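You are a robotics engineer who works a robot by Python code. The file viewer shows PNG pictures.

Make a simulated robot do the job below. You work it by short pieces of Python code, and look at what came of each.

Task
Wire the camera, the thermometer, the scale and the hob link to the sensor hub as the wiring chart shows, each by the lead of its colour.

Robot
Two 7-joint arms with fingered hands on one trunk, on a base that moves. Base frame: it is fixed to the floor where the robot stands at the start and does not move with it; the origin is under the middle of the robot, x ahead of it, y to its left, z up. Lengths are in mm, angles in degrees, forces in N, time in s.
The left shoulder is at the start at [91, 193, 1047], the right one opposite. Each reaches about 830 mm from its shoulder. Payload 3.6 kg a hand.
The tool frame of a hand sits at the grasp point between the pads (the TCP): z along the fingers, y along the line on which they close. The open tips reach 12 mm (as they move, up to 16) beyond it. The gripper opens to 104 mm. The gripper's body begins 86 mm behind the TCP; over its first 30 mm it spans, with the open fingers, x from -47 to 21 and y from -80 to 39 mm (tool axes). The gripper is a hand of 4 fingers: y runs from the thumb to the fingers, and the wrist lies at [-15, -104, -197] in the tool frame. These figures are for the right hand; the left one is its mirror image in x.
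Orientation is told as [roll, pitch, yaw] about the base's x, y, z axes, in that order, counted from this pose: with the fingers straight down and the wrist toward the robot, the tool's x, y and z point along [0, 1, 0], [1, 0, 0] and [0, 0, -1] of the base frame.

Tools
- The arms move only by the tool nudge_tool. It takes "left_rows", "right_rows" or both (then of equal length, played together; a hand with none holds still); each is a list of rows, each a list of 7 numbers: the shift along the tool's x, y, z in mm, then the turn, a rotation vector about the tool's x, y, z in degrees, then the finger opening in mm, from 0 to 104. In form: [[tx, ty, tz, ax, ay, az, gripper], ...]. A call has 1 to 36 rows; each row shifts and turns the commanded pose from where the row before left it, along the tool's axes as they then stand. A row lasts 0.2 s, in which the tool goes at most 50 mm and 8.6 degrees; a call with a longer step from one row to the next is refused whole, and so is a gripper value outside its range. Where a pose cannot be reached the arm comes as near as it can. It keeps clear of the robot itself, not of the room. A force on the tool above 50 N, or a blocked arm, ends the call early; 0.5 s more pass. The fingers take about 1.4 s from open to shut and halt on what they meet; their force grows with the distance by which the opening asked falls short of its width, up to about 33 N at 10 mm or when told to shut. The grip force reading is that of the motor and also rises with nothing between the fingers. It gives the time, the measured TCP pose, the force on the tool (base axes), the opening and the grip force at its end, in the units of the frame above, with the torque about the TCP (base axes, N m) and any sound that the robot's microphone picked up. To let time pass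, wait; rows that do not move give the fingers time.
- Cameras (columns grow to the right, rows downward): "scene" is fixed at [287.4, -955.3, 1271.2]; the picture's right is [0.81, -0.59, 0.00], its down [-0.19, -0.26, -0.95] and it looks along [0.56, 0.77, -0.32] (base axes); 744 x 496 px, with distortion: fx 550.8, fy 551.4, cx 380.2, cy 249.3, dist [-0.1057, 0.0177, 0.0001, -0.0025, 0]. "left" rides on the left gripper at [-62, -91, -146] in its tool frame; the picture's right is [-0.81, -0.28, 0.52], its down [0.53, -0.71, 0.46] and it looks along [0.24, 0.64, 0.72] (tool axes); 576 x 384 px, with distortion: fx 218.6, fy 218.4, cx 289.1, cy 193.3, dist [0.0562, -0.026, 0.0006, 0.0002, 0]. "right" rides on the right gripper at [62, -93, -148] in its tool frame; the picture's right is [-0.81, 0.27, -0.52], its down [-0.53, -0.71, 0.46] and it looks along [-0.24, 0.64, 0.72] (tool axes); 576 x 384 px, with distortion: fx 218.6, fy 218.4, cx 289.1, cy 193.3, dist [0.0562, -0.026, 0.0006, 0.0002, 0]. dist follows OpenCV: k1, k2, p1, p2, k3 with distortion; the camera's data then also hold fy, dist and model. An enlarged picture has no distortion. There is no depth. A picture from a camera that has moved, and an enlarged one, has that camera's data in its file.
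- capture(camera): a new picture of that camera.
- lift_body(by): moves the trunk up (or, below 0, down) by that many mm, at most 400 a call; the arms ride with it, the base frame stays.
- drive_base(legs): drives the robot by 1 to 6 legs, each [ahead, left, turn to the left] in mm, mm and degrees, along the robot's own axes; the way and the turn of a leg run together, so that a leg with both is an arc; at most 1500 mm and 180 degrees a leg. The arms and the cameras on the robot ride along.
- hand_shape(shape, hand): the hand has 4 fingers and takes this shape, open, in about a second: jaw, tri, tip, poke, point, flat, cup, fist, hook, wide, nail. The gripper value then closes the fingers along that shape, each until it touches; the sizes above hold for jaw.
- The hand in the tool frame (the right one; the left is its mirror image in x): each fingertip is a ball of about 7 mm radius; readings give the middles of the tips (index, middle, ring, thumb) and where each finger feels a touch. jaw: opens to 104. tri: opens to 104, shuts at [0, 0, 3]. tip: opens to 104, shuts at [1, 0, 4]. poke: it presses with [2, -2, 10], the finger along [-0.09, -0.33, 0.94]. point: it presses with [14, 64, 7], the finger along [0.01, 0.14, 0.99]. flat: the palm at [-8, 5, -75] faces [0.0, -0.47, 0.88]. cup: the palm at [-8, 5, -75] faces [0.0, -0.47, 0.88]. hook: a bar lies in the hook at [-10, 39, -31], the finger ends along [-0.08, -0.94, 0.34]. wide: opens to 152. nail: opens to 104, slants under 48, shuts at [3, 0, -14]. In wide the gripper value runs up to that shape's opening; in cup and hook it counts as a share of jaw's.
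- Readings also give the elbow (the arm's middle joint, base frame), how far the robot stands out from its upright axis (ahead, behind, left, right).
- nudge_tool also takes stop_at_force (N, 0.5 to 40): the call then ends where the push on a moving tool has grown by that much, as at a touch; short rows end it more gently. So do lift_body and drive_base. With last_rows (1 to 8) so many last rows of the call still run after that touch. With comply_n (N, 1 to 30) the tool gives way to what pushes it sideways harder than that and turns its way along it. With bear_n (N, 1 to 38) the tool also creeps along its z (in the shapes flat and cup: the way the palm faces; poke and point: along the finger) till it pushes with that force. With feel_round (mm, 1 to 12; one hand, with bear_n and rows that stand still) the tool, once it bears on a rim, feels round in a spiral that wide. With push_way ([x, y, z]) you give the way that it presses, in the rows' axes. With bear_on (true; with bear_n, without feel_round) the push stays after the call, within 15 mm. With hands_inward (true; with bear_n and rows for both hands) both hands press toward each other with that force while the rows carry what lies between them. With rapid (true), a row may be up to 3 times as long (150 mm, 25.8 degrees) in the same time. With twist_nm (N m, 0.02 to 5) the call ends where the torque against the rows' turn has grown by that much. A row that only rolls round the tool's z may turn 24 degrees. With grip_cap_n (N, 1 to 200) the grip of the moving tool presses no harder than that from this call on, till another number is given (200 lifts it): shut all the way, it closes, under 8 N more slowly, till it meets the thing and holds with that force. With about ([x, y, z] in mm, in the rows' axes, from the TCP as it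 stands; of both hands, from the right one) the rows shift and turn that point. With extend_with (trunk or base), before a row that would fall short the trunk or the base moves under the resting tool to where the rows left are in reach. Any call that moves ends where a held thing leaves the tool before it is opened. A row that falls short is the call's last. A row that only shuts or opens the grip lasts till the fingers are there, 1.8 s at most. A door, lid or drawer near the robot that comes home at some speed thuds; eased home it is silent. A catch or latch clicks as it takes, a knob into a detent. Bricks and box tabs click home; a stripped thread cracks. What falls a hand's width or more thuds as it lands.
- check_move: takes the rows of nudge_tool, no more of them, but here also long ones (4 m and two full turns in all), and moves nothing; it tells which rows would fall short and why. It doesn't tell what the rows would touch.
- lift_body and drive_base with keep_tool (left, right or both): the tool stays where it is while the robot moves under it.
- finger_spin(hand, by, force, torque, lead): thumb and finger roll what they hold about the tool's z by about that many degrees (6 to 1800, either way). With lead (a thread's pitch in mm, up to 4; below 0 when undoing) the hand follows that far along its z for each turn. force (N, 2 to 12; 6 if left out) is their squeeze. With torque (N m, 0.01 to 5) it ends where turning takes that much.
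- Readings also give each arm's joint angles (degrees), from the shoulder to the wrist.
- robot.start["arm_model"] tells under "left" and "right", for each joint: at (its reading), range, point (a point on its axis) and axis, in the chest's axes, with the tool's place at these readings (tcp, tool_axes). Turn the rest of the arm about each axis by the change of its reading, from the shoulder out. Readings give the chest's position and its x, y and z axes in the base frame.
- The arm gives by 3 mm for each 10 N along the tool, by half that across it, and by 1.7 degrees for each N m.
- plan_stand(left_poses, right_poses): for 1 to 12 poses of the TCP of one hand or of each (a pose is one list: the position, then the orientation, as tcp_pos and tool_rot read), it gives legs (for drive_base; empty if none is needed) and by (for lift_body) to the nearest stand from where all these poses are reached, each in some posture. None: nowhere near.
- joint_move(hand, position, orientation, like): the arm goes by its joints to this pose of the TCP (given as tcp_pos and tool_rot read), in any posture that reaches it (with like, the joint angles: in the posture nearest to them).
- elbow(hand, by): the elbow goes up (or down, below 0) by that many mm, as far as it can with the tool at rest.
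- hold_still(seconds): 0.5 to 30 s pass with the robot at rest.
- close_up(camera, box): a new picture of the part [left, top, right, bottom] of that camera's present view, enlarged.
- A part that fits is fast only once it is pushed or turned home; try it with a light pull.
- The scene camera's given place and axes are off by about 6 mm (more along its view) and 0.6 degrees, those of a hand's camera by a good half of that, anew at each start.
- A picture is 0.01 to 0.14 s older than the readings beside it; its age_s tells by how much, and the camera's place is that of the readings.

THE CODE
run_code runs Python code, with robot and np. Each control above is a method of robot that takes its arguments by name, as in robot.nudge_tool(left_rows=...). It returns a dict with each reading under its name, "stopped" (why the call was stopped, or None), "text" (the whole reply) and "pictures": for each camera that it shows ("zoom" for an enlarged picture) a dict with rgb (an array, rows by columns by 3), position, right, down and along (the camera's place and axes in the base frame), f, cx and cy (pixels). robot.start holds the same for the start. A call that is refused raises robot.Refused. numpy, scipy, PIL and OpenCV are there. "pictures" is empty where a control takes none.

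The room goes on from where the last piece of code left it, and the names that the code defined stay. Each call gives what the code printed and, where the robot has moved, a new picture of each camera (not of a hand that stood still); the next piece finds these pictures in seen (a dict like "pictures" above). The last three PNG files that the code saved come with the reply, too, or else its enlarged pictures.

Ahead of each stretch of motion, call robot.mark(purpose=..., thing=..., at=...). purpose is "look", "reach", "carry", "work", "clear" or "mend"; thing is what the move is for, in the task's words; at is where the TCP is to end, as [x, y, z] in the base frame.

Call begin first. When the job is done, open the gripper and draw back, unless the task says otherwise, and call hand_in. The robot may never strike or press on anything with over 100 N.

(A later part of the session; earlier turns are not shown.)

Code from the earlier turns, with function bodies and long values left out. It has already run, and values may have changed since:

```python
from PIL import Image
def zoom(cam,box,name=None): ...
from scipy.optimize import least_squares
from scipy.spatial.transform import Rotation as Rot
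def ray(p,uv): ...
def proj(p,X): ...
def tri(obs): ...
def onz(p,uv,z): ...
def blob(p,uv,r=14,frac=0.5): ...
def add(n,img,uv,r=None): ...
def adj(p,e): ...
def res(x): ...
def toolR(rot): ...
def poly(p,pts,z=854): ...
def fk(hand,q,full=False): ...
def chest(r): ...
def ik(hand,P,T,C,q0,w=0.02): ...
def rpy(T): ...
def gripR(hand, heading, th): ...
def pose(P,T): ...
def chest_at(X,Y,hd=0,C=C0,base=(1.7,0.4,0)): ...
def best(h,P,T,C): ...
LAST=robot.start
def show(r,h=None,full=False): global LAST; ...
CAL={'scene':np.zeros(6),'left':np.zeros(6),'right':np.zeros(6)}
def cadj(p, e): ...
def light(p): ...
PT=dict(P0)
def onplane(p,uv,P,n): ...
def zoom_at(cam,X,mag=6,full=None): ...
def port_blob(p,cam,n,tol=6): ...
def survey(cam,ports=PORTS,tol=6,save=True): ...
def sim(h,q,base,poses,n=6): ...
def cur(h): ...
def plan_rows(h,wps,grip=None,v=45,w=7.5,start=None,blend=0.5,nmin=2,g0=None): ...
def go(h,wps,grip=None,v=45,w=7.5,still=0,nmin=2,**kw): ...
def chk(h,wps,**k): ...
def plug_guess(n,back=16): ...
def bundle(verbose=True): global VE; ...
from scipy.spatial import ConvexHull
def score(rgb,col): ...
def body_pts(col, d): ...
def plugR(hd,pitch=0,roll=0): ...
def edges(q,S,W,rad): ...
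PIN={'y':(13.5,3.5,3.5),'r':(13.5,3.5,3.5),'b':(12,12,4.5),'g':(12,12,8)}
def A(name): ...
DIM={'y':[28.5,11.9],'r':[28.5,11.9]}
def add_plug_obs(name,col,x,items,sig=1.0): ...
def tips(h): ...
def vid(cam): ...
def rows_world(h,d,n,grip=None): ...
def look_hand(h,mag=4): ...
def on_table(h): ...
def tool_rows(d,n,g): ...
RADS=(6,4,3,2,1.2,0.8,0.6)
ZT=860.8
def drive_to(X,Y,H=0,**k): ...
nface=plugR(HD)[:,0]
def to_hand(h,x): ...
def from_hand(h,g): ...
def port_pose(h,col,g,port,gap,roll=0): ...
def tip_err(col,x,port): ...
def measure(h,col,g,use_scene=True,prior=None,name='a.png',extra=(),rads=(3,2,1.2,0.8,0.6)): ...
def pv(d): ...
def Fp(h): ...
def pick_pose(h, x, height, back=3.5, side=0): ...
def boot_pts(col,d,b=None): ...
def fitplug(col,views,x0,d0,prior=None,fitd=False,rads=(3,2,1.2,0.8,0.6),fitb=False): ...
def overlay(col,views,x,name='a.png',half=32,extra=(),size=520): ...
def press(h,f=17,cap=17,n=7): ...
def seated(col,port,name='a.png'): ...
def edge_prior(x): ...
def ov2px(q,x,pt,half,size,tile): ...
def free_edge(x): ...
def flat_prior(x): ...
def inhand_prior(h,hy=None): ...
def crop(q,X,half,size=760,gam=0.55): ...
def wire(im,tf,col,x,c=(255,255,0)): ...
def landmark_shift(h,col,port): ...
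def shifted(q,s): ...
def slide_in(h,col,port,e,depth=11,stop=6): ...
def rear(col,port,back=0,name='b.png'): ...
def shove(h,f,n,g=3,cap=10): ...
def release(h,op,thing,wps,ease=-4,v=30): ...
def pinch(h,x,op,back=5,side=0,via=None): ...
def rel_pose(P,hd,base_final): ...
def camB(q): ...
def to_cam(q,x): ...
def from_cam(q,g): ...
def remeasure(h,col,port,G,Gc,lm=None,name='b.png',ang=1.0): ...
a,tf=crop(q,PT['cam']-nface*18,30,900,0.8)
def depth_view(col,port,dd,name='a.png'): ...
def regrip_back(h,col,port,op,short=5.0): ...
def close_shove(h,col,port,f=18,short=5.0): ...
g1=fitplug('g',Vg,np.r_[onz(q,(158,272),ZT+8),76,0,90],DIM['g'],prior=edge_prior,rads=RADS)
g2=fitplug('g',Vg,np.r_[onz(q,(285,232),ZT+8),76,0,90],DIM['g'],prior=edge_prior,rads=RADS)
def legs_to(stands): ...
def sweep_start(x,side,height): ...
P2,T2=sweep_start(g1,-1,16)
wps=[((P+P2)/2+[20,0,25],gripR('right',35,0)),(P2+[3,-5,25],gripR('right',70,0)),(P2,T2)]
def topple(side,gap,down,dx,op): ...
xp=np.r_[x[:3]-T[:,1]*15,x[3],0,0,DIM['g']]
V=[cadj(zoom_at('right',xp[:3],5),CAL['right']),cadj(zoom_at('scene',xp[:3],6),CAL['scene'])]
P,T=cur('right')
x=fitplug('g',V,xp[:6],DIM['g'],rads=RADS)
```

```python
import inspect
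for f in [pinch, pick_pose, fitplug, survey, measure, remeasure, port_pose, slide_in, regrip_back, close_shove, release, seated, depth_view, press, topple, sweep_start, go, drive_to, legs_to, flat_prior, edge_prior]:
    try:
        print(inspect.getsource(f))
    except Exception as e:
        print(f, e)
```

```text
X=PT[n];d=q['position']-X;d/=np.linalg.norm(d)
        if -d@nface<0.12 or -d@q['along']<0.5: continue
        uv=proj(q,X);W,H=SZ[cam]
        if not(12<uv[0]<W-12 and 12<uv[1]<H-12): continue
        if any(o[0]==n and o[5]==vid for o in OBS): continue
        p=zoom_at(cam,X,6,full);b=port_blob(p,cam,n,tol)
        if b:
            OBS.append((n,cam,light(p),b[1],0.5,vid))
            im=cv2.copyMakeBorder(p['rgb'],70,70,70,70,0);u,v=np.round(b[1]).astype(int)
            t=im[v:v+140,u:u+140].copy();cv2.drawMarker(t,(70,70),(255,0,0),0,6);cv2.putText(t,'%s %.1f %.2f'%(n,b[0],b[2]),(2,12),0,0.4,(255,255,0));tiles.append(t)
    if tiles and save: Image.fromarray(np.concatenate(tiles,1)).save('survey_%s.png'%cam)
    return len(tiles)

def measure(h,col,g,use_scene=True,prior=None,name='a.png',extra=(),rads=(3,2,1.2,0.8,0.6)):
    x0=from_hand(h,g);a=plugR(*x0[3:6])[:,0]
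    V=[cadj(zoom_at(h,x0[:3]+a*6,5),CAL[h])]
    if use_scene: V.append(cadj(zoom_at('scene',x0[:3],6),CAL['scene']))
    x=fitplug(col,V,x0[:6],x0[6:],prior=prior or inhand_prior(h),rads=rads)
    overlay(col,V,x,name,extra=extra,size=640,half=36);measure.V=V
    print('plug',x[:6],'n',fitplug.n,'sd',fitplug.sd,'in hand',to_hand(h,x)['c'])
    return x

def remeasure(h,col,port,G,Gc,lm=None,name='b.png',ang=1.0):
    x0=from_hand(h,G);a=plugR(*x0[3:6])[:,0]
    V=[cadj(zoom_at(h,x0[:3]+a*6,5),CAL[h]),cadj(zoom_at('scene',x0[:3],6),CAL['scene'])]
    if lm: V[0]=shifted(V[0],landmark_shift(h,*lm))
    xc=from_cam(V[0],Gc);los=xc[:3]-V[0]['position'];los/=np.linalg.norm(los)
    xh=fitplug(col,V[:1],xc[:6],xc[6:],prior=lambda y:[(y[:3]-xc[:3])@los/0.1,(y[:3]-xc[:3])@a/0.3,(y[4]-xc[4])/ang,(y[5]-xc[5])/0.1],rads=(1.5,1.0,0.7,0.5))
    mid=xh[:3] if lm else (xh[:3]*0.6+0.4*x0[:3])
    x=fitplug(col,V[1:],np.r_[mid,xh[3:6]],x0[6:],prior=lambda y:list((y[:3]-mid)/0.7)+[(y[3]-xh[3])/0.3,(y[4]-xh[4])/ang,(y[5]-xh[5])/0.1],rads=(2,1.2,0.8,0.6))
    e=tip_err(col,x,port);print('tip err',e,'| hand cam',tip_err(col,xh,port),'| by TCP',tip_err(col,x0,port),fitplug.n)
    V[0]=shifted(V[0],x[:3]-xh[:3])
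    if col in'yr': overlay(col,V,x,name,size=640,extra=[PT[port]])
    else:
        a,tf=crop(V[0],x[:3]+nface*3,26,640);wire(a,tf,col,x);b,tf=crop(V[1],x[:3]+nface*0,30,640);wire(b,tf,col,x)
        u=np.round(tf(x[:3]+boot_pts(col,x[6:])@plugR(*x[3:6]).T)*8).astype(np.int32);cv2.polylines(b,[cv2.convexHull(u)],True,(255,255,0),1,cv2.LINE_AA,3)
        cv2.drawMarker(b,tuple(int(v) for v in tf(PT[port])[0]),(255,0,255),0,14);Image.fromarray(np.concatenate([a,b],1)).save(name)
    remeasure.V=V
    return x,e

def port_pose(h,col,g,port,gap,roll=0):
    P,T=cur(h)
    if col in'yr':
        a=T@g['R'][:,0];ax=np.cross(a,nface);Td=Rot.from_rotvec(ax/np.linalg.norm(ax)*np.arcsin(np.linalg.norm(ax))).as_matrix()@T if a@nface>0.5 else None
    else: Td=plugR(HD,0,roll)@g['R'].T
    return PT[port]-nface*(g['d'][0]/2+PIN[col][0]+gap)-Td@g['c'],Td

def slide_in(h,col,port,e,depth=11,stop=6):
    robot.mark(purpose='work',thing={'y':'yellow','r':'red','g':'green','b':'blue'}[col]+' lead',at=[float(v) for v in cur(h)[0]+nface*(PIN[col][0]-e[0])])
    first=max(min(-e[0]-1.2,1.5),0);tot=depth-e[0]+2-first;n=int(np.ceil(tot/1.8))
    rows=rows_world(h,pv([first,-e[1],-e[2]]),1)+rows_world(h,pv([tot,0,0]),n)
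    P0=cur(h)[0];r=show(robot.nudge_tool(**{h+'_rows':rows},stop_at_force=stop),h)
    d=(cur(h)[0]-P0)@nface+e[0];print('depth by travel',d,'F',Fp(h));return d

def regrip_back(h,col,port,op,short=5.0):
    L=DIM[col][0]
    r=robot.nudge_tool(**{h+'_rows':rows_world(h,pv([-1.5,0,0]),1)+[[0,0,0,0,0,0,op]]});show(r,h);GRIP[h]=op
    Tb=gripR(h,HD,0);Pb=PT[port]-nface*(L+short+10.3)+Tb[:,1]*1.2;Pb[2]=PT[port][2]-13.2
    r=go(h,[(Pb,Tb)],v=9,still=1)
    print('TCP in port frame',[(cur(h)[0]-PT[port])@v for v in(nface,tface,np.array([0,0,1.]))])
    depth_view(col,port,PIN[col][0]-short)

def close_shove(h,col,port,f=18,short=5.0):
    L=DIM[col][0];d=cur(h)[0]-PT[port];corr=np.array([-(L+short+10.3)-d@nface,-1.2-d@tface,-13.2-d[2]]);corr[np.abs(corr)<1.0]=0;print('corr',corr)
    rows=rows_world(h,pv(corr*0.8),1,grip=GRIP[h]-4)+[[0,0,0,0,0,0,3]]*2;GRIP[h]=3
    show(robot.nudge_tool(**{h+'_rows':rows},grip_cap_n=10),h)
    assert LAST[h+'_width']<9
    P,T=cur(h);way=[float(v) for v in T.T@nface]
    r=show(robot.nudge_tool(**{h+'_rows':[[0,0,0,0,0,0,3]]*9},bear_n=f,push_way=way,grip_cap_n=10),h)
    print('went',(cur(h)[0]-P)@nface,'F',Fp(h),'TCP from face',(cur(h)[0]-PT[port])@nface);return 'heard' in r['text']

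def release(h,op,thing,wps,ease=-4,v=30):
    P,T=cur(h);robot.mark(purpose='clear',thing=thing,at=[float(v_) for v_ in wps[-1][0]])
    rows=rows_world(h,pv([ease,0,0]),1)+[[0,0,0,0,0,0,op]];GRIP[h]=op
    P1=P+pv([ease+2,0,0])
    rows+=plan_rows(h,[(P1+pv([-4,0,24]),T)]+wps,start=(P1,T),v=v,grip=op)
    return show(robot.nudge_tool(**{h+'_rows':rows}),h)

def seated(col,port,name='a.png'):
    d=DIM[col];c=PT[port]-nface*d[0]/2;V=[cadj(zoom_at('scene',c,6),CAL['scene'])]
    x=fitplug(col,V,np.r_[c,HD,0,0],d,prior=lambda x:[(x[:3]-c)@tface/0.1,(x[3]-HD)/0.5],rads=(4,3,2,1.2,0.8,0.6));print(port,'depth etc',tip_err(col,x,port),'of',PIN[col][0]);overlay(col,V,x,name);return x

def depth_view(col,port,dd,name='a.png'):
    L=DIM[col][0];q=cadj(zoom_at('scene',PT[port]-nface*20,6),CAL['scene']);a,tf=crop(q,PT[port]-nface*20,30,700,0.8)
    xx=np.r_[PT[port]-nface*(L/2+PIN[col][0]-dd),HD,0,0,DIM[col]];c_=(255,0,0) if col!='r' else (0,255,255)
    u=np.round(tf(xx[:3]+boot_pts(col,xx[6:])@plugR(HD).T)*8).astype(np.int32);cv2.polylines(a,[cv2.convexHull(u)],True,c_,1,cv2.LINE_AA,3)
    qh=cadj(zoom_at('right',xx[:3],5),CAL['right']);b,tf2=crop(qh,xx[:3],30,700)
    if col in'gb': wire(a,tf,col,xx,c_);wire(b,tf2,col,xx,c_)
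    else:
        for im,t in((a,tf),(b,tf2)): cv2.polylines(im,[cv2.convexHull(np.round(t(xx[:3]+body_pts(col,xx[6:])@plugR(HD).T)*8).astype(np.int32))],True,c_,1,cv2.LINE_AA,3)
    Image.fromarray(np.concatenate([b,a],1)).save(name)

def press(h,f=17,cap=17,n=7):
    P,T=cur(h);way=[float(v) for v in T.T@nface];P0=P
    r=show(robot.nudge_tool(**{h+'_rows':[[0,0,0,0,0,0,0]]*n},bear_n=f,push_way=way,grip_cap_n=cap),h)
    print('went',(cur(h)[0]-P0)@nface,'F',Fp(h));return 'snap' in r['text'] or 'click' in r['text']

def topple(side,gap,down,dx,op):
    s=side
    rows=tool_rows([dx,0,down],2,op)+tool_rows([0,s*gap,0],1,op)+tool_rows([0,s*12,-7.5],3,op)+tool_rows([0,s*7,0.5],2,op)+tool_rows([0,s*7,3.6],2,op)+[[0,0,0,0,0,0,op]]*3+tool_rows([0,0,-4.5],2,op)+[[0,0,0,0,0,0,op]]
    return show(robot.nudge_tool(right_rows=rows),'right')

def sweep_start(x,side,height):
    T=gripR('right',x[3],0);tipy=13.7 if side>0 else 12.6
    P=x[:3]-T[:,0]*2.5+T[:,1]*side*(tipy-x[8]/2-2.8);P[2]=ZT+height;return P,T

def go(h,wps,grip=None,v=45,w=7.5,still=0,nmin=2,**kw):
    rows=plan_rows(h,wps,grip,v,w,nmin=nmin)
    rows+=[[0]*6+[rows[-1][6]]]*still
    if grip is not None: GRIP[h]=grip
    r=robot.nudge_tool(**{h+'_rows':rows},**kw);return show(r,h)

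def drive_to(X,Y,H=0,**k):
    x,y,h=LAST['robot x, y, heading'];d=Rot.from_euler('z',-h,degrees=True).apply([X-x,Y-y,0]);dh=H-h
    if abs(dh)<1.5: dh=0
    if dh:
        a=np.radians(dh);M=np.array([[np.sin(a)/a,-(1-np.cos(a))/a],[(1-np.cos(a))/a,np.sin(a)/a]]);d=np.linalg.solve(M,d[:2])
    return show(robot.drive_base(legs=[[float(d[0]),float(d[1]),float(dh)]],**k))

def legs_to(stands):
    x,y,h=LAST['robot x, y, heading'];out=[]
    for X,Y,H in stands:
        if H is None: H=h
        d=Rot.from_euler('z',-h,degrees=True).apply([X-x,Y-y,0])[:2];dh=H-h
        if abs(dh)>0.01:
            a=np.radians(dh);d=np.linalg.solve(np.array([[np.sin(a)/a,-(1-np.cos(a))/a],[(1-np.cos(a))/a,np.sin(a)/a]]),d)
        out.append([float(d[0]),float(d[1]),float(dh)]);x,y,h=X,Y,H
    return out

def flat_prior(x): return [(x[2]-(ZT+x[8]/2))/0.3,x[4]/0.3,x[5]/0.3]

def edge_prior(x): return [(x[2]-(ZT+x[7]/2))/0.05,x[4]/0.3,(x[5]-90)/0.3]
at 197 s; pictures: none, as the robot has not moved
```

```python
h='right'
x0=np.array([715.5,-36,866.8,75,0,0])
V=[cadj(zoom_at('right',x0[:3],5),CAL['right']),cadj(zoom_at('scene',x0[:3],6),CAL['scene'])]
xp=fitplug('g',V,x0,DIM['g'],prior=flat_prior)
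print(xp,fitplug.n,fitplug.sd)
overlay('g',V,xp,'a.png',size=640,half=36)
print(to_hand('right',xp)['c'])
a=robot.capture('scene')['pictures']['scene']['rgb'];Image.fromarray(a).resize((1488,992)).save('s.png')
```

```text
[714.42 -35.95 866.38  75.95  -0.08   0.05  27.4   16.5   12.  ] [(0, 0, 100), (0, 1, 1), (1, 0, 19)] [0.08 0.1  0.11 0.42 0.29 0.3 ]
[ 1.84 15.48  1.5 ]
Traceback (most recent call last):
  File "code99", line 8, in <module>
    a=robot.capture('scene')['pictures']['scene']['rgb'];Image.fromarray(a).resize((1488,992)).save('s.png')
      ~~~~~~~~~~~~~^^^^^^^^^
TypeError: Robot.__getattr__.<locals>.call() takes 0 positional arguments but 1 was given
at 197 s; pictures: a.png
```

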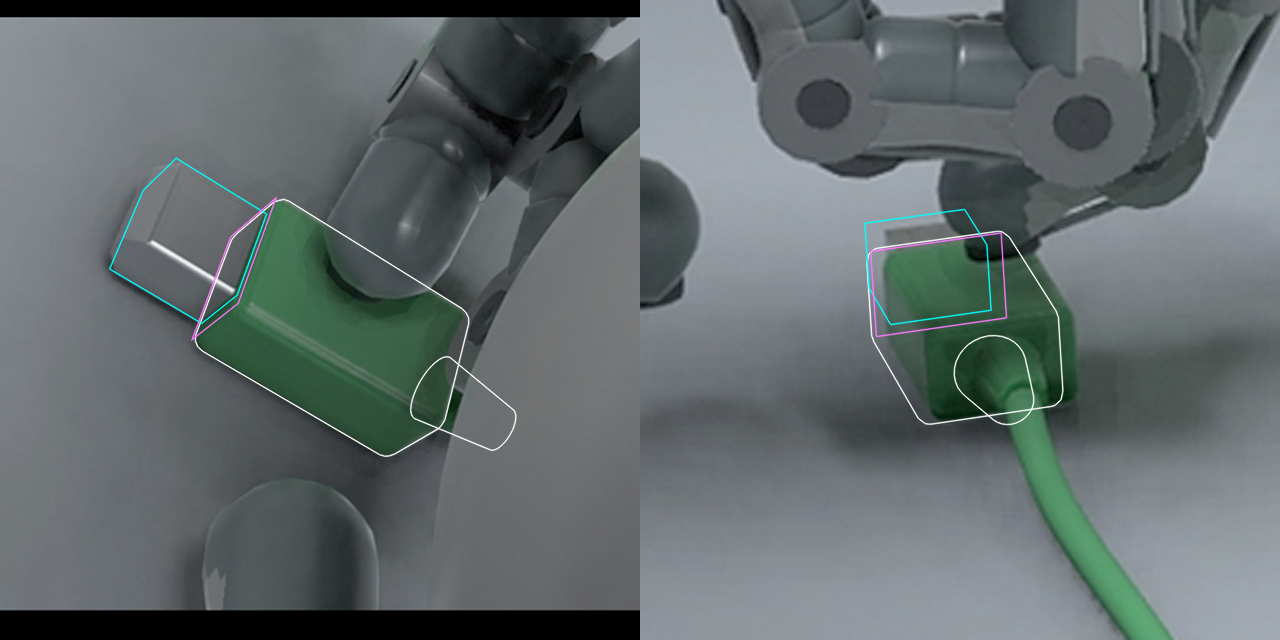

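```python
a=robot.capture(camera='scene')['pictures']['scene']['rgb'];Image.fromarray(a).resize((1488,992),Image.LANCZOS).save('s.png')
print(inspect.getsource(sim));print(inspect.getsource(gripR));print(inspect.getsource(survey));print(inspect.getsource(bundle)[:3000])
print(LAST['right_joint angles'])
```

```text
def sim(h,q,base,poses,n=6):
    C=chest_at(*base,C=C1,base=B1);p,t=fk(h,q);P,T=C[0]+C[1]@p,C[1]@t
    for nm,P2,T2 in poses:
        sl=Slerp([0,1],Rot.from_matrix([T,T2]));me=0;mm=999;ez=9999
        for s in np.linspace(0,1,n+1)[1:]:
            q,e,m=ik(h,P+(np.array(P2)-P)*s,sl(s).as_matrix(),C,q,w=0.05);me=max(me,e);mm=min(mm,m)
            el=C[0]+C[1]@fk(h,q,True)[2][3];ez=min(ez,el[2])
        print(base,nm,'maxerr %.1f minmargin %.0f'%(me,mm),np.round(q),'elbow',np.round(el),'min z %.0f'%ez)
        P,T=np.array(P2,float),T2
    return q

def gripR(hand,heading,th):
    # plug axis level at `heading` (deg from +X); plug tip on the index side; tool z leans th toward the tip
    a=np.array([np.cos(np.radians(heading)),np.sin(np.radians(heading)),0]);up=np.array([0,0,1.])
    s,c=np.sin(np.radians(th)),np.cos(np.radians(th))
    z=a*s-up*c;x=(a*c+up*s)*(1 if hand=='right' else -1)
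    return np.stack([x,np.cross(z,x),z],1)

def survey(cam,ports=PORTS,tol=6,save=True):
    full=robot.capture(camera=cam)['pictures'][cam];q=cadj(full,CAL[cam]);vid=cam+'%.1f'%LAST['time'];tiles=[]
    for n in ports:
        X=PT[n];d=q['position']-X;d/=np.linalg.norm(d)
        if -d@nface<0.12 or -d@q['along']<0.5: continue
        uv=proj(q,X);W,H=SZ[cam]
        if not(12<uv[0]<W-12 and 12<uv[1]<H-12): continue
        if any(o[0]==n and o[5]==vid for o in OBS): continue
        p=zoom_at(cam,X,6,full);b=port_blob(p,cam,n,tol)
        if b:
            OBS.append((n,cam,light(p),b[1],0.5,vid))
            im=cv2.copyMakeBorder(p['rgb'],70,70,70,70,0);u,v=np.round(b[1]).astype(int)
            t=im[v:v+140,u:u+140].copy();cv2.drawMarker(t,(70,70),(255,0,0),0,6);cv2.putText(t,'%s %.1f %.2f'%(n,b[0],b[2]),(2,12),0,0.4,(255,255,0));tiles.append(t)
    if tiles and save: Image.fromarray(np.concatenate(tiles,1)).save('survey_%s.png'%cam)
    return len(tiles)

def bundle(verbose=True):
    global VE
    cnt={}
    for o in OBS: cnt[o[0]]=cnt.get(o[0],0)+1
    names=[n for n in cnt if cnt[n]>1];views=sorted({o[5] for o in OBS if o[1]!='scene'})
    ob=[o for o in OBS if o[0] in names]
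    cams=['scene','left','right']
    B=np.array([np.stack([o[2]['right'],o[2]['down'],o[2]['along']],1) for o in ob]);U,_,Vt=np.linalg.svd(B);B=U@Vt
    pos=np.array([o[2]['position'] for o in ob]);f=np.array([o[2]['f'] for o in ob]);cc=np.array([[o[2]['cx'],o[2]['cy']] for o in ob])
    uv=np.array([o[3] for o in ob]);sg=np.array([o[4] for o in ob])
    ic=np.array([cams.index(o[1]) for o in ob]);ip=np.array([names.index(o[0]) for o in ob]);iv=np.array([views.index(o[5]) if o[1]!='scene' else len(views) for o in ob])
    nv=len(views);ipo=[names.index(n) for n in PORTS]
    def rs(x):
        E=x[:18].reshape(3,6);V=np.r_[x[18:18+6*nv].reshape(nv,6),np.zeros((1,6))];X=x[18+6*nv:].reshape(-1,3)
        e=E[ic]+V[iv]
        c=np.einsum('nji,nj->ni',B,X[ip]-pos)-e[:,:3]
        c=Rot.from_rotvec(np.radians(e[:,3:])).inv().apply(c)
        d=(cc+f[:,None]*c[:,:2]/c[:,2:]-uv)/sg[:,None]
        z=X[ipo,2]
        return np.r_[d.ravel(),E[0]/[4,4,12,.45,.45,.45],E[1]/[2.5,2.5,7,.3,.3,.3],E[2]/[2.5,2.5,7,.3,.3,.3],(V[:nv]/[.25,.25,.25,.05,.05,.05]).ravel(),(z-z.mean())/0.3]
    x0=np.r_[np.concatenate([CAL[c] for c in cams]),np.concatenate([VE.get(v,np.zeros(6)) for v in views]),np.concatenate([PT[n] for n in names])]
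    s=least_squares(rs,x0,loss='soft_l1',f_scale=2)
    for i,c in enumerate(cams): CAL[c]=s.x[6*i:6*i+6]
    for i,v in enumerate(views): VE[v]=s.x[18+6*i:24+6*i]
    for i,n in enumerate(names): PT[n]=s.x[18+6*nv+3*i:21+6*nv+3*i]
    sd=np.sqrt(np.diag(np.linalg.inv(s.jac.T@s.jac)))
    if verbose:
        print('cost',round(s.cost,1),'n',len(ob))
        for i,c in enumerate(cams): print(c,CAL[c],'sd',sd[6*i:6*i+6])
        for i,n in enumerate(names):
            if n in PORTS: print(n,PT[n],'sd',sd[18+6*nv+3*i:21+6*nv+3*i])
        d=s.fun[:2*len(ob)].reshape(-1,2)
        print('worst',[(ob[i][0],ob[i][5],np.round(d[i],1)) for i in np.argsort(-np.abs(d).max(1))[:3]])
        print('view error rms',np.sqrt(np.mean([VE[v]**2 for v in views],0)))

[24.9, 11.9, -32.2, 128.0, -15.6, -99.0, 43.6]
at 197 s; pictures: s.png
```

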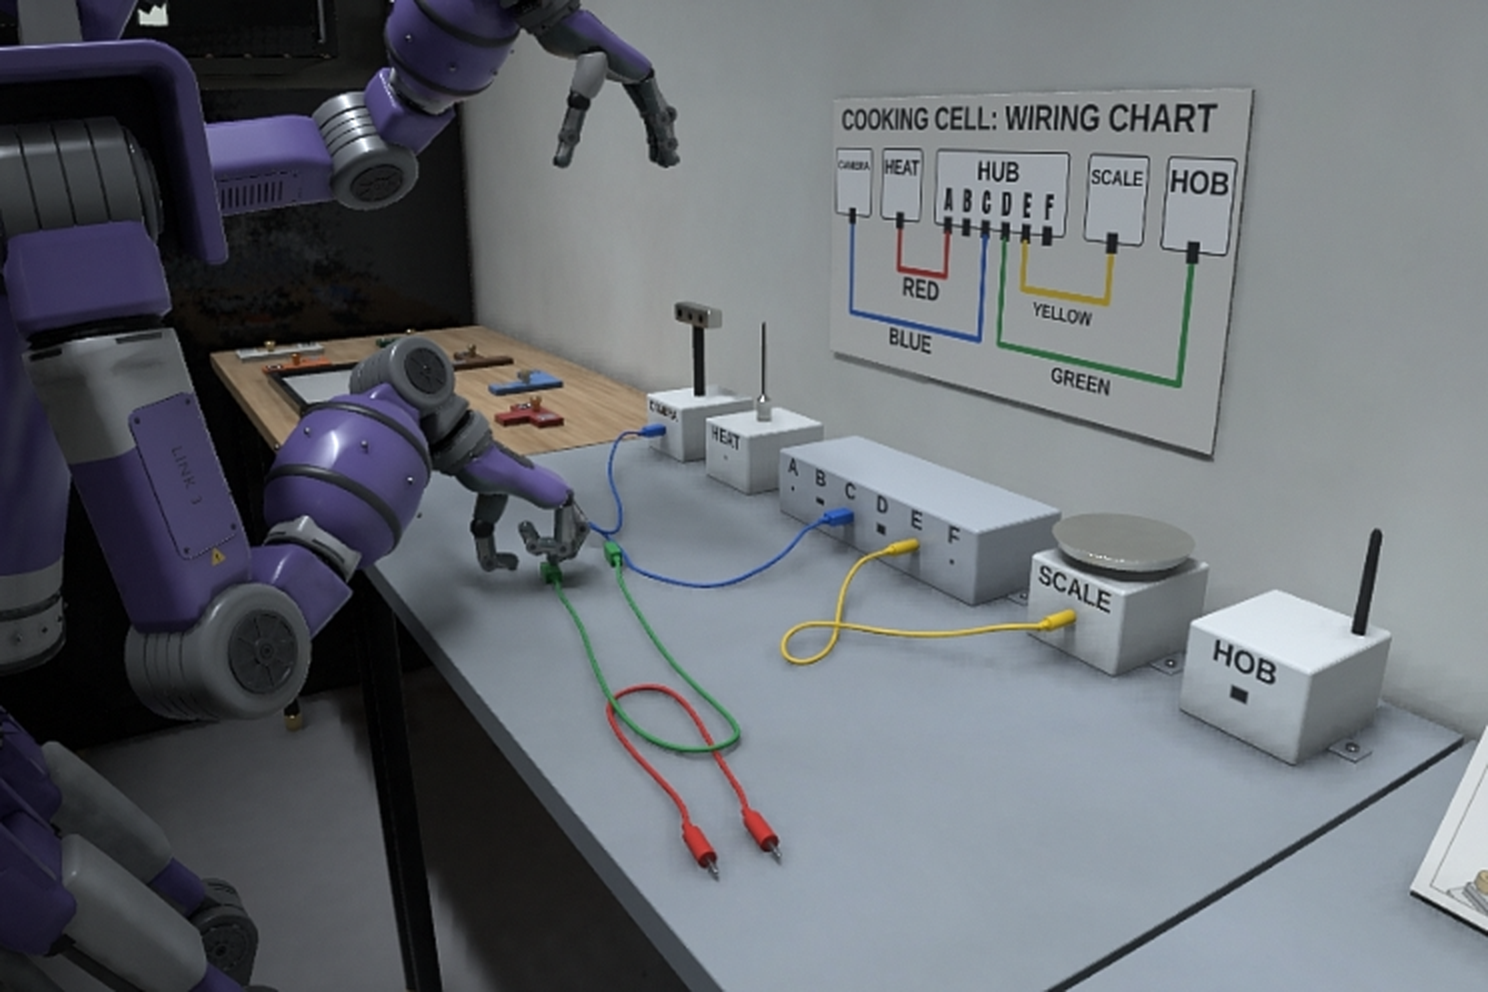

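```python
h='right'
xp2=xp.copy();xp2[3]=75.3
Pp,Tp=pick_pose(h,xp2,0.5,4.5,0.6)
robot.mark(purpose='reach',thing='green lead',at=[float(v) for v in Pp])
pinch(h,xp2,27,back=4.5,side=0.6,via=17)
assert LAST['right_grip_force']>3 and LAST['right_width']>11
robot.mark(purpose='carry',thing='green lead',at=[float(v) for v in cur(h)[0]+[0,0,32]])
show(robot.nudge_tool(right_rows=[[0]*7]+tool_rows([0,0,-32],4,0),grip_cap_n=8),h)
G=dict(c=np.array([7.3,-1,-13.3]),R=np.diag([1,-1,-1.]),d=np.array(DIM['g']))
x=measure(h,'g',G)
```

```text
touch [713.5, -42.0, 853.1] [0.68, -0.21, 1.67] [[6.5, 15.8, -6.3], None, None, [2.6, -22.6, -7.3]]
t 200.4 stopped None base [300.8, 63.4, -0.3]
right tcp [713.7, -43.9, 852.0] rot [0.1, 0.1, -14.8] F [0.0, -0.8, 1.2] T [0.01, -0.01, 0.0] w 15.1 gf 5.3
  q [24.9, 12.8, -30.3, 124.3, -13.5, -94.5, 43.2] elbow [394.3, -183.5, 927.3] tips [[3.9, 13.0, -15.5], [-10.0, -4.7, -50.4], [-25.2, -6.7, -59.5], [3.7, -15.1, -15.9]]
  | left_mean force: [-0.06, 0.19, 0.14]
  | right_mean force: [0.22, -0.3, 2.97]
  | right_touch: [[2.9, 9.8, -10.8], -, -, [2.2, -9.4, -14.5]]
  | right joints allow a turn about the tool's z of: [60.0, -260.0]
t 201.9 stopped None base [300.8, 63.5, -0.3]
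right tcp [712.4, -41.2, 885.2] rot [0.1, 0.1, -14.8] F [0.4, -0.1, -0.4] T [-0.03, 0.0, 0.03] w 12.3 gf 8.6
  q [27.7, 11.5, -29.7, 128.1, -13.0, -101.0, 40.8] elbow [409.5, -177.3, 931.7] tips [[2.3, 12.7, -14.5], [-9.6, -2.6, -58.2], [-24.8, -5.0, -65.1], [2.1, -15.7, -14.7]]
  | right_touch: [[1.8, 8.2, -10.4], -, -, [2.4, -8.4, -12.1]]
  | right joints allow a turn about the tool's z of: [50.0, -260.0]
plug [713.47 -36.14 896.67  76.36   2.59   3.82] n [(0, 0, 102), (1, 0, 36), (1, 1, 1)] sd [0.08 0.1  0.11 0.45 0.57 1.27] in hand [  5.19  -0.28 -11.46]
at 202 s; pictures: scene, right, a.png
```

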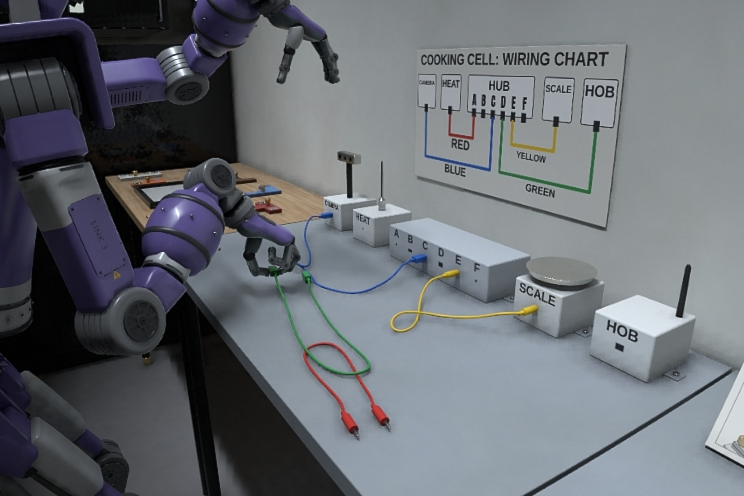

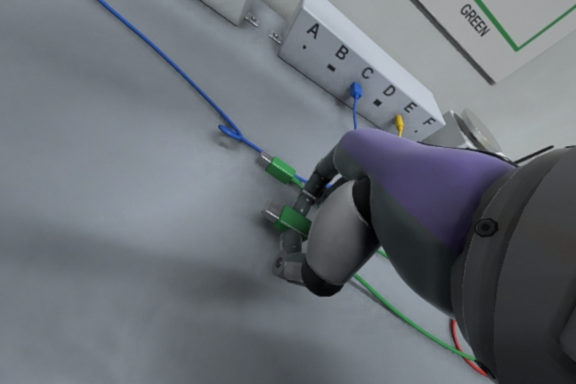

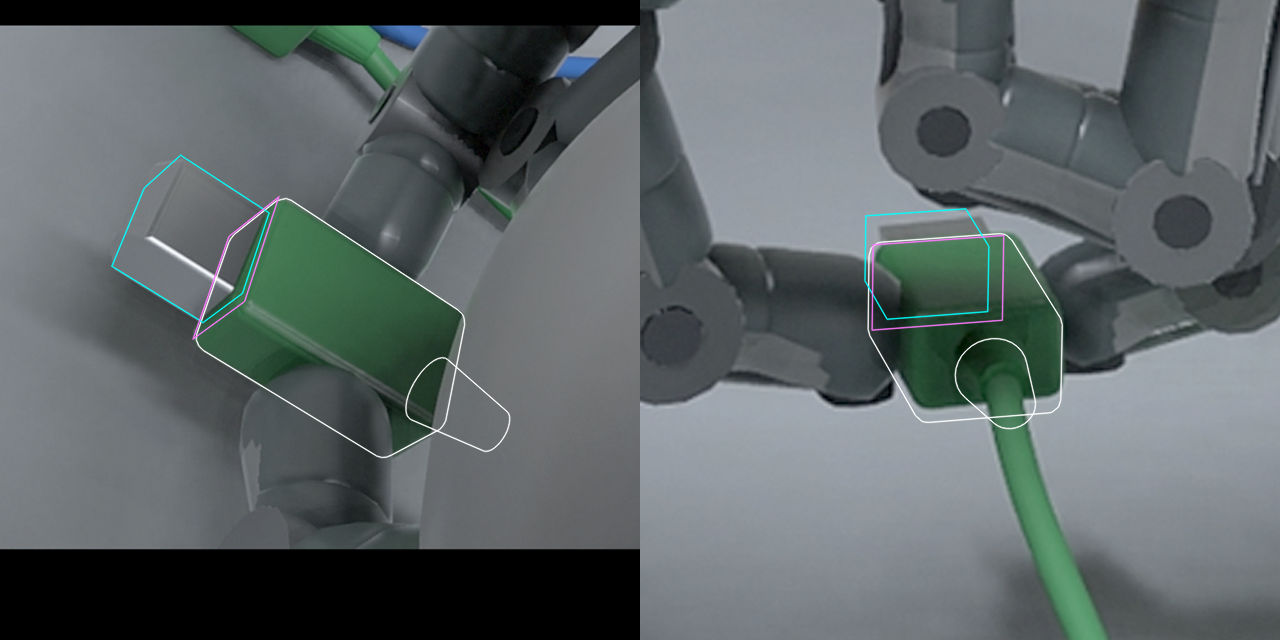

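```python
V=measure.V
a,tf=crop(V[0],x[:3]+plugR(*x[3:6])[:,0]*5,26,760,0.7);b,tf2=crop(V[1],x[:3],20,760,0.7)
Image.fromarray(np.concatenate([a,b],1)).save('raw.png')
```

```text
at 202 s; pictures: raw.png
```

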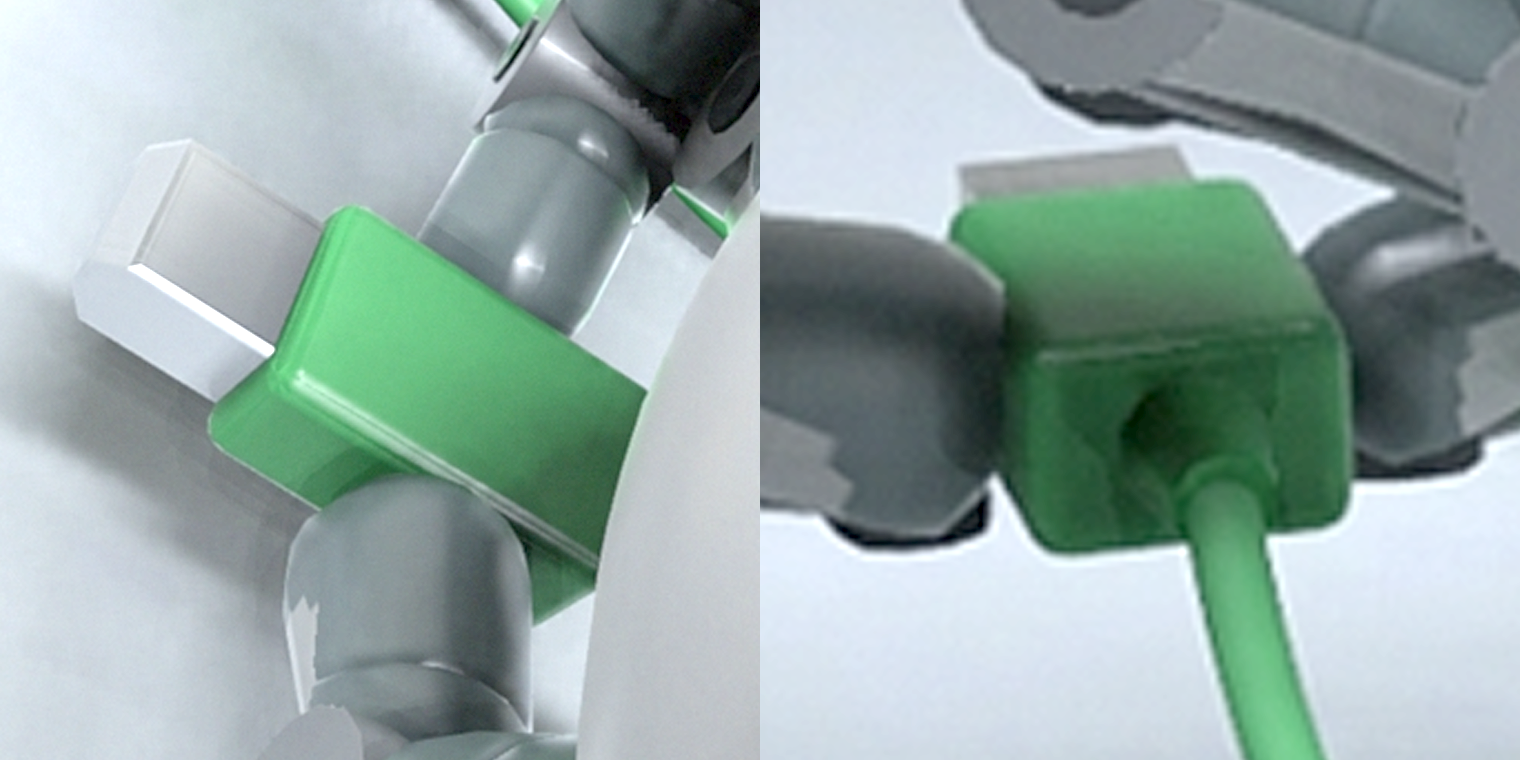

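```python
x1=fitplug('g',V,x[:6],DIM['g'],prior=inhand_prior(h),fitd=True,rads=(3,2.4,2,1.2,0.8,0.6))
print(x1,fitplug.n,fitplug.sd,to_hand(h,x1)['c'])
a,tf=crop(V[0],x[:3]+plugR(*x[3:6])[:,0]*5,26,760,0.7);b,tf2=crop(V[1],x[:3],20,760,0.7)
wire(a,tf,'g',x1);wire(b,tf2,'g',x1)
Image.fromarray(np.concatenate([a,b],1)).save('raw.png')
```

```text
[712.79 -36.29 897.65  77.98   5.85  -0.06  24.71  17.85   9.79] [(0, 0, 121), (1, 0, 48), (1, 1, 2)] [0.07 0.07 0.09 0.61 0.6  1.25] [  4.87  -0.9  -12.44]
at 202 s; pictures: raw.png
```

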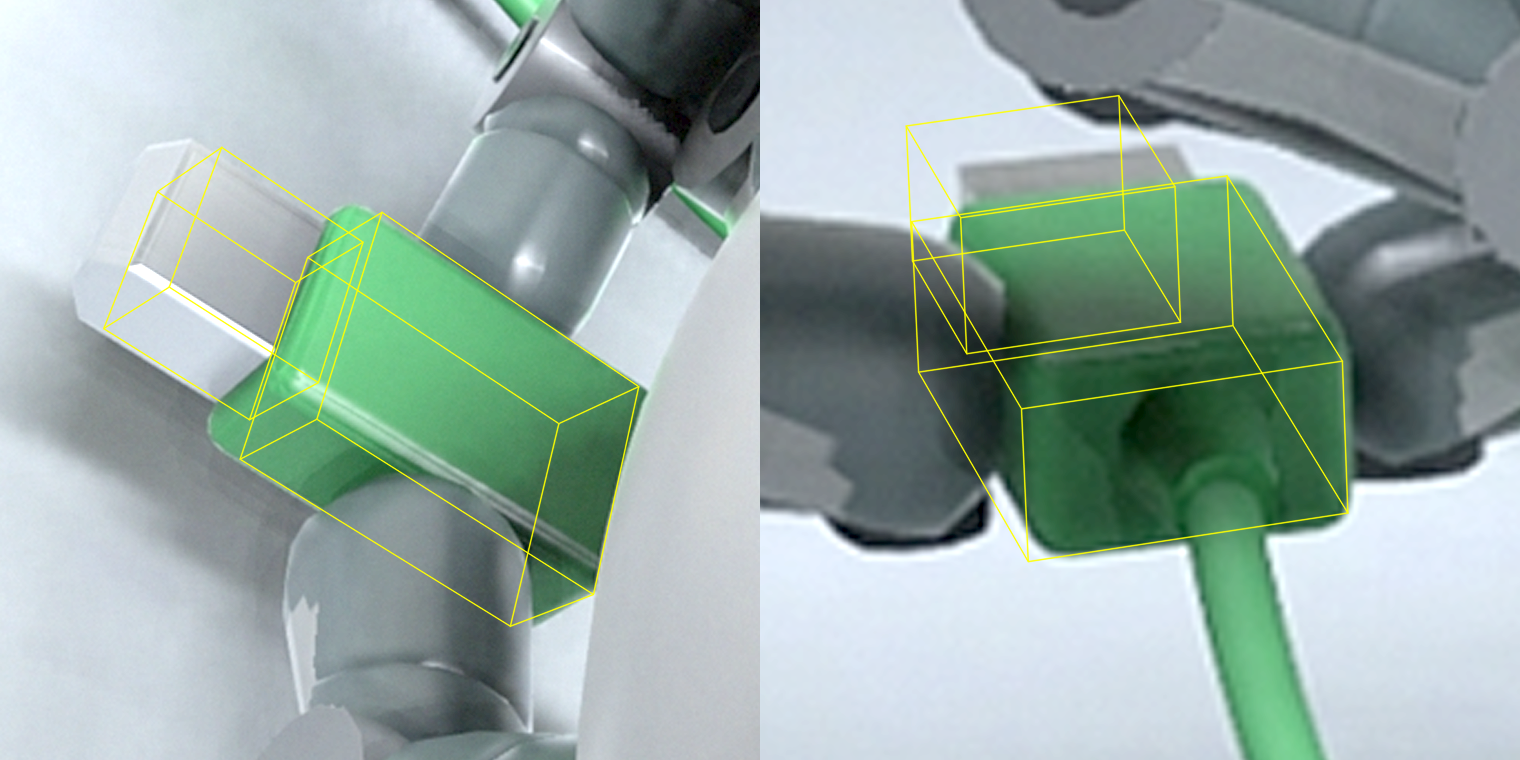

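```python
def hull_dist(uv,pts):
    H=ConvexHull(uv);return (pts@H.equations[:,:2].T+H.equations[:,2]).max(1)
def line_dist(a,b,pts):
    d=(b-a)/np.linalg.norm(b-a);return (pts-a)@np.array([d[1],-d[0]])
def rbox(L,W,H,f):
    dirs=np.array([[np.cos(a)*np.cos(b),np.sin(a)*np.cos(b),np.sin(b)] for a in np.radians([0,22,45,68,90]) for b in np.radians([0,22,45,68,90])])
    return np.concatenate([s*(np.array([L,W,H])/2-f+f*dirs) for s in np.array([[i,j,k] for i in(1,-1) for j in(1,-1) for k in(1,-1)])])
silH=np.array([(375,215),(420,243),(500,297),(570,340),(640,388),(345,205),(330,218),(208,428),(220,403),(230,455),(270,480),(312,505),(545,617),(590,592)],float)
silS=np.array([(975,201),(1100,190),(1230,180),(1270,215),(1305,268),(1335,320),(1352,400),(1351,480),(1080,552),(1170,545),(1300,530),(1000,485),(1020,520),(952,230)],float)-[760,0]
def res(y,ret=False):
    c=y[:3];R=plugR(*y[3:6]);L,W,H,f,pl,pw,ph=y[6:13];sh=y[13:15]
    w=lambda p:c+np.atleast_2d(p)@R.T
    B=w(rbox(L,W,H,f));r=[]
    t2=lambda X:tf2(X)+sh*19
    r.append(hull_dist(tf(B),silH)/3);r.append(hull_dist(t2(B),silS)/4)
    pin=lambda a,b,cc:w([L/2+a*pl,b*pw/2,cc*ph/2])
    def ln(t,p,q,pts,s): r.append(line_dist(t(p)[0],t(q)[0],np.array(pts,float))/s)
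    ln(tf,pin(0,-1,1),pin(1,-1,1),[(200,145),(260,185),(318,222)],3)
    ln(tf,pin(1,-1,1),pin(1,1,1),[(190,143),(160,205),(130,265)],3)
    ln(tf,pin(0,1,1),pin(1,1,1),[(140,270),(200,306),(268,348)],3)
    ln(tf,pin(0,1,-1),pin(1,1,-1),[(85,320),(150,360),(210,397)],3)
    o=np.array([760,0])
    ln(t2,pin(1,-1,1),pin(1,1,1),np.array([(962,163),(1070,154),(1172,146)])-o,4)
    ln(t2,pin(0,-1,1),pin(1,-1,1),np.array([(1185,162),(1193,177)])-o,4)
    ln(t2,pin(1,1,1),pin(1,1,-1),np.array([(958,175),(960,198)])-o,4)
    k=f*(1-0.707)
    ln(tf,w([-L/2,W/2-k,H/2-k]),w([L/2,W/2-k,H/2-k]),[(300,378),(400,445),(560,545)],8)
    ln(t2,w([-L/2+k,W/2,H/2-k]),w([-L/2+k,-W/2,H/2-k]),np.array([(1045,357),(1320,326)])-o,8)
    r.append(sh/0.7);r.append((y[6:13]-[27.4,16.5,12,1.5,10.5,11.5,8])/[1.5,1,1,0.4,3,2,2])
    return np.concatenate(r)
s=least_squares(res,np.r_[x[:3],75,0,0,27.4,16.5,12,1.5,10.5,11.5,8,0,0],loss='soft_l1')
y=s.x;print(np.round(y,2),s.cost);print(np.round(np.sqrt(np.diag(np.linalg.inv(s.jac.T@s.jac))),2))
xg=np.r_[y[:9]];PINg0=PIN['g'];PIN['g']=tuple(y[10:13])
a,tf=crop(V[0],x[:3]+plugR(*x[3:6])[:,0]*5,26,760,0.7);b,tf2=crop(V[1],x[:3],20,760,0.7)
wire(a,tf,'g',xg);wire(b,lambda X:tf2(X)+y[13:15]*19,'g',xg);PIN['g']=PINg0
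Image.fromarray(np.concatenate([a,b],1)).save('raw.png');print(to_hand(h,xg))
```

```text
[713.44 -36.18 896.6   73.79  -1.52   2.66  27.27  16.71  11.6    1.58  11.2   11.45   7.91   0.41  -0.87] 5.759885416200185
[0.42 0.45 0.74 0.3  0.47 0.8  0.32 0.26 0.26 0.35 0.2  0.19 0.29 0.63 0.72]
{'c': array([  5.14,  -0.3 , -11.39]), 'R': array([[ 1.  ,  0.03,  0.03],
       [ 0.02, -1.  ,  0.05],
       [ 0.03, -0.04, -1.  ]]), 'd': array([27.27, 16.71, 11.6 ])}
at 202 s; pictures: raw.png
```

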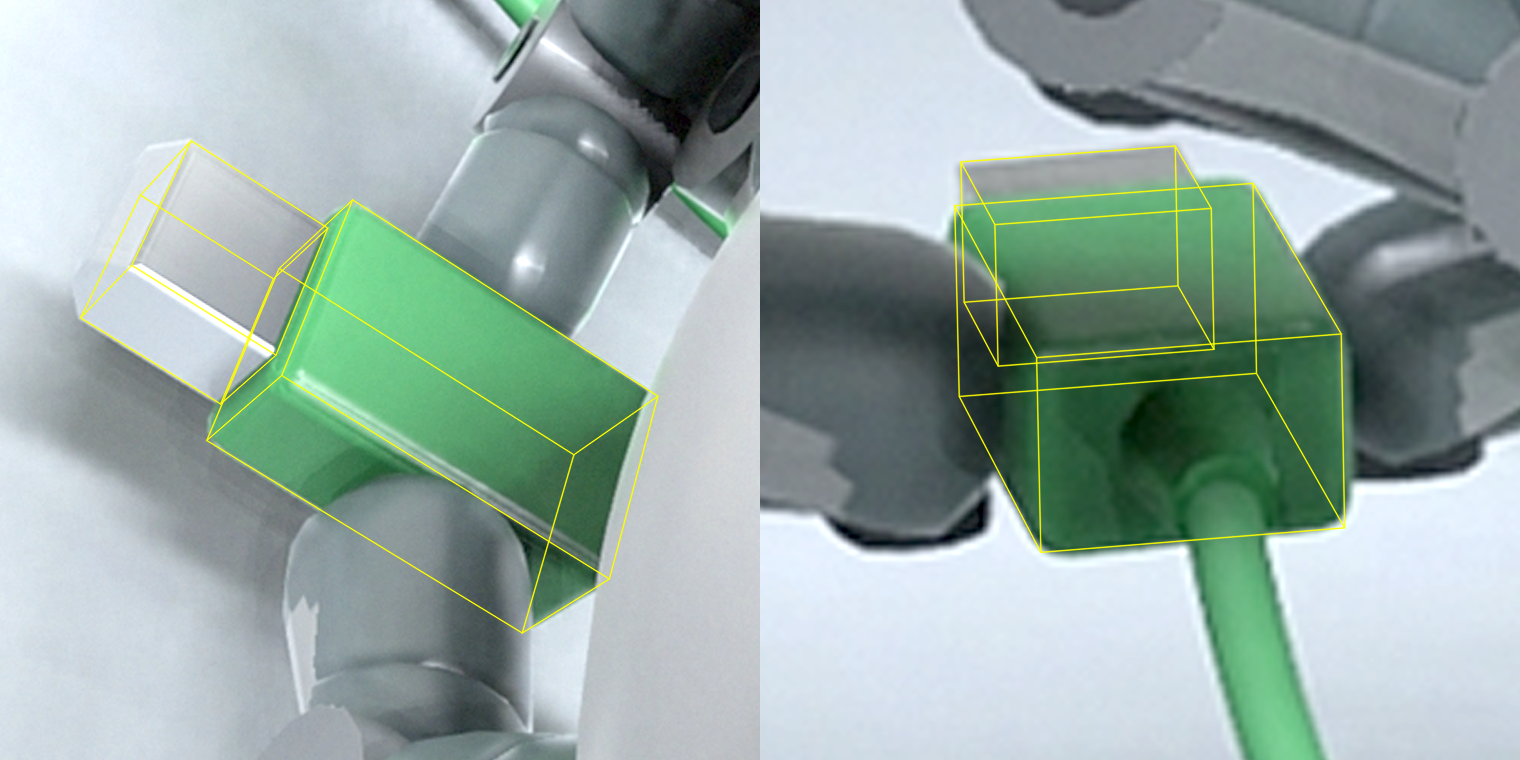

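```python
DIM['g']=[27.3,16.7,11.7];PIN['g']=(14,11.5,8)
xg[6:]=DIM['g'];G=to_hand(h,xg);Gc=to_cam(V[0],xg)
qs=cadj(robot.capture(camera='scene')['pictures']['scene'],CAL['scene'])
pts=np.array([(556,585),(580,640),(610,700),(650,740),(700,750),(738,735),(700,690),(650,630),(620,575)])/2
W=np.array([onz(qs,p,ZT+2) for p in pts]);print(np.round(W),np.linalg.norm(np.diff(W,axis=0),axis=1).sum())
Ph,Th=port_pose(h,'g',G,'hob',6);print(Ph,rpy(Th),PT['hob'])
q=np.array(LAST['right_joint angles'])
for base in[(400,-140,0),(390,-200,0),(380,-250,0),(370,-160,-10)]:
    sim(h,q,base,[('up',cur(h)[0]+[base[0]-301+10,base[1]-63.5-30,60],gripR(h,60,0)),('pre',Ph-nface*50+[0,0,30],Th),('port',Ph,Th),('in',Ph+nface*30,Th)])
```

```text
[[ 710.  -59.  863.]
 [ 672. -180.  863.]
 [ 642. -286.  863.]
 [ 636. -354.  863.]
 [ 657. -386.  863.]
 [ 690. -385.  863.]
 [ 705. -313.  863.]
 [ 730. -197.  863.]
 [ 771.  -73.  863.]] 698.3779080584482
[ 932.64 -600.01  884.5 ] [  1.55  -2.6  -92.51] [ 971.07 -601.71  896.  ]
(400, -140, 0) up maxerr 0.0 minmargin 0 [  33.    2.  -23.  130.  -25. -115.   38.] elbow [ 542. -334.  939.] min z 935
(400, -140, 0) pre maxerr 0.0 minmargin 1 [  50.   11.   16.   91.  -37. -103.   59.] elbow [ 619. -399.  983.] min z 939
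(400, -140, 0) port maxerr 0.0 minmargin 14 [ 57.   9.  17.  73. -40. -93.  65.] elbow [ 653. -390. 1007.] min z 986
(400, -140, 0) in maxerr 0.0 minmargin 22 [ 64.   9.  18.  62. -42. -89.  68.] elbow [ 678. -391. 1032.] min z 1011
(390, -200, 0) up maxerr 0.0 minmargin 0 [  33.    2.  -23.  130.  -25. -115.   38.] elbow [ 532. -394.  939.] min z 935
(390, -200, 0) pre maxerr 0.0 minmargin 1 [  50.    5.   12.   93.  -42. -107.   62.] elbow [ 614. -424.  980.] min z 940
(390, -200, 0) port maxerr 0.0 minmargin 10 [ 57.   3.  14.  75. -45. -97.  68.] elbow [ 646. -415. 1004.] min z 983
(390, -200, 0) in maxerr 0.0 minmargin 19 [ 64.   3.  15.  64. -47. -93.  71.] elbow [ 671. -416. 1028.] min z 1007
(380, -250, 0) up maxerr 0.0 minmargin 0 [  33.    2.  -23.  130.  -25. -115.   38.] elbow [ 522. -444.  939.] min z 935
(380, -250, 0) pre maxerr 0.0 minmargin 1 [  51.   -0.    7.   92.  -46. -109.   66.] elbow [ 609. -446.  981.] min z 940
(380, -250, 0) port maxerr 0.0 minmargin 8 [ 58.  -2.  11.  74. -48. -99.  72.] elbow [ 641. -438. 1006.] min z 985
(380, -250, 0) in maxerr 0.0 minmargin 17 [ 65.  -1.  12.  62. -49. -95.  76.] elbow [ 665. -441. 1031.] min z 1010
(370, -160, -10) up maxerr 0.0 minmargin 2 [  38.   -1.  -32.  123.  -23. -113.   39.] elbow [ 504. -356.  948.] min z 935
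(370, -160, -10) pre maxerr 0.0 minmargin 3 [  61.    5.    1.   74.  -36. -101.   69.] elbow [ 598. -423. 1018.] min z 950
(370, -160, -10) port maxerr 0.0 minmargin 16 [ 71.   3.   1.  49. -37. -89.  77.] elbow [ 636. -421. 1060.] min z 1023
(370, -160, -10) in maxerr 0.1 minmargin 23 [ 84.   3.   0.  25. -38. -80.  85.] elbow [ 668. -425. 1120.] min z 1067
at 202 s; pictures: none, as the robot has not moved
```

```python
Ph,Th=port_pose(h,'g',G,'hob',6)
robot.mark(purpose='carry',thing='green lead',at=[float(v) for v in Ph])
P,T=cur(h)
go(h,[(P+[2,-8,28],gripR(h,68,0)),(P+[10,-35,48],gripR(h,48,0))],v=25)
drive_to(400,-140,0)
P,T=cur(h)
go(h,[(np.array([850,-470,935]),gripR(h,12,0)),(Ph-nface*45+[0,0,12],Th),(Ph-nface*12,Th)],v=40)
```

```text
t 203.4 stopped None base [300.8, 63.4, -0.3]
right tcp [722.4, -75.6, 931.5] rot [-0.2, 0.1, -41.9] F [0.2, -0.4, 0.4] T [0.0, 0.03, 0.02] w 12.3 gf 8.2
  q [32.9, -2.7, -22.7, 126.5, -35.0, -115.8, 42.5] elbow [443.5, -104.9, 937.4] tips [[2.3, 12.7, -14.5], [-9.6, -2.6, -58.2], [-24.8, -5.0, -65.1], [2.1, -15.7, -14.7]]
  | right_touch: [[2.0, 7.7, -12.0], -, -, [2.7, -8.8, -14.9]]
  | right joints allow a turn about the tool's z of: [30.0, -280.0]
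t 206.2 stopped None base [395.4, -139.5, -0.5]
left tcp [943.3, -170.0, 1248.3] rot [0.0, 0.1, -0.7] F [-0.7, 0.1, 0.5] T [0.03, -0.03, 0.01] w 103.8 gf 0.0
  q [111.9, 5.4, -48.4, 83.8, 44.8, -115.1, 53.7] elbow [765.8, 55.4, 1255.2] tips [[-5.7, 57.8, 3.2], [10.3, 59.4, 3.9], [27.9, 59.6, 0.0], [0.0, -59.6, 1.7]]
right tcp [817.3, -283.3, 931.8] rot [-0.4, -0.1, -42.0] F [-0.5, -0.6, 0.2] T [0.01, 0.01, 0.03] w 11.8 gf 8.0
  q [33.0, -2.7, -22.7, 126.4, -35.0, -115.8, 42.5] elbow [532.9, -311.5, 935.7] tips [[2.3, 12.7, -14.5], [-9.0, -2.2, -59.0], [-25.0, -3.7, -66.1], [2.2, -15.3, -15.3]]
  | right_touch: [[1.5, 7.3, -12.1], -, -, [2.0, -8.7, -15.5]]
t 208.7 stopped None base [395.5, -139.6, -0.5]
right tcp [920.6, -599.1, 885.5] rot [1.5, -2.5, -92.5] F [0.6, 0.5, -0.2] T [0.02, -0.02, -0.02] w 11.8 gf 7.6
  q [56.0, 8.8, 15.8, 76.5, -39.3, -95.5, 64.4] elbow [644.0, -393.8, 997.7] tips [[2.3, 12.7, -14.5], [-9.0, -2.2, -59.0], [-25.0, -3.7, -66.1], [2.2, -15.3, -15.3]]
  | right_touch: [[1.6, 8.1, -11.8], -, -, [2.6, -8.5, -14.7]]
  | right joints allow a turn about the tool's z of: [50.0, -170.0]
at 209 s; pictures: scene, right, left
```

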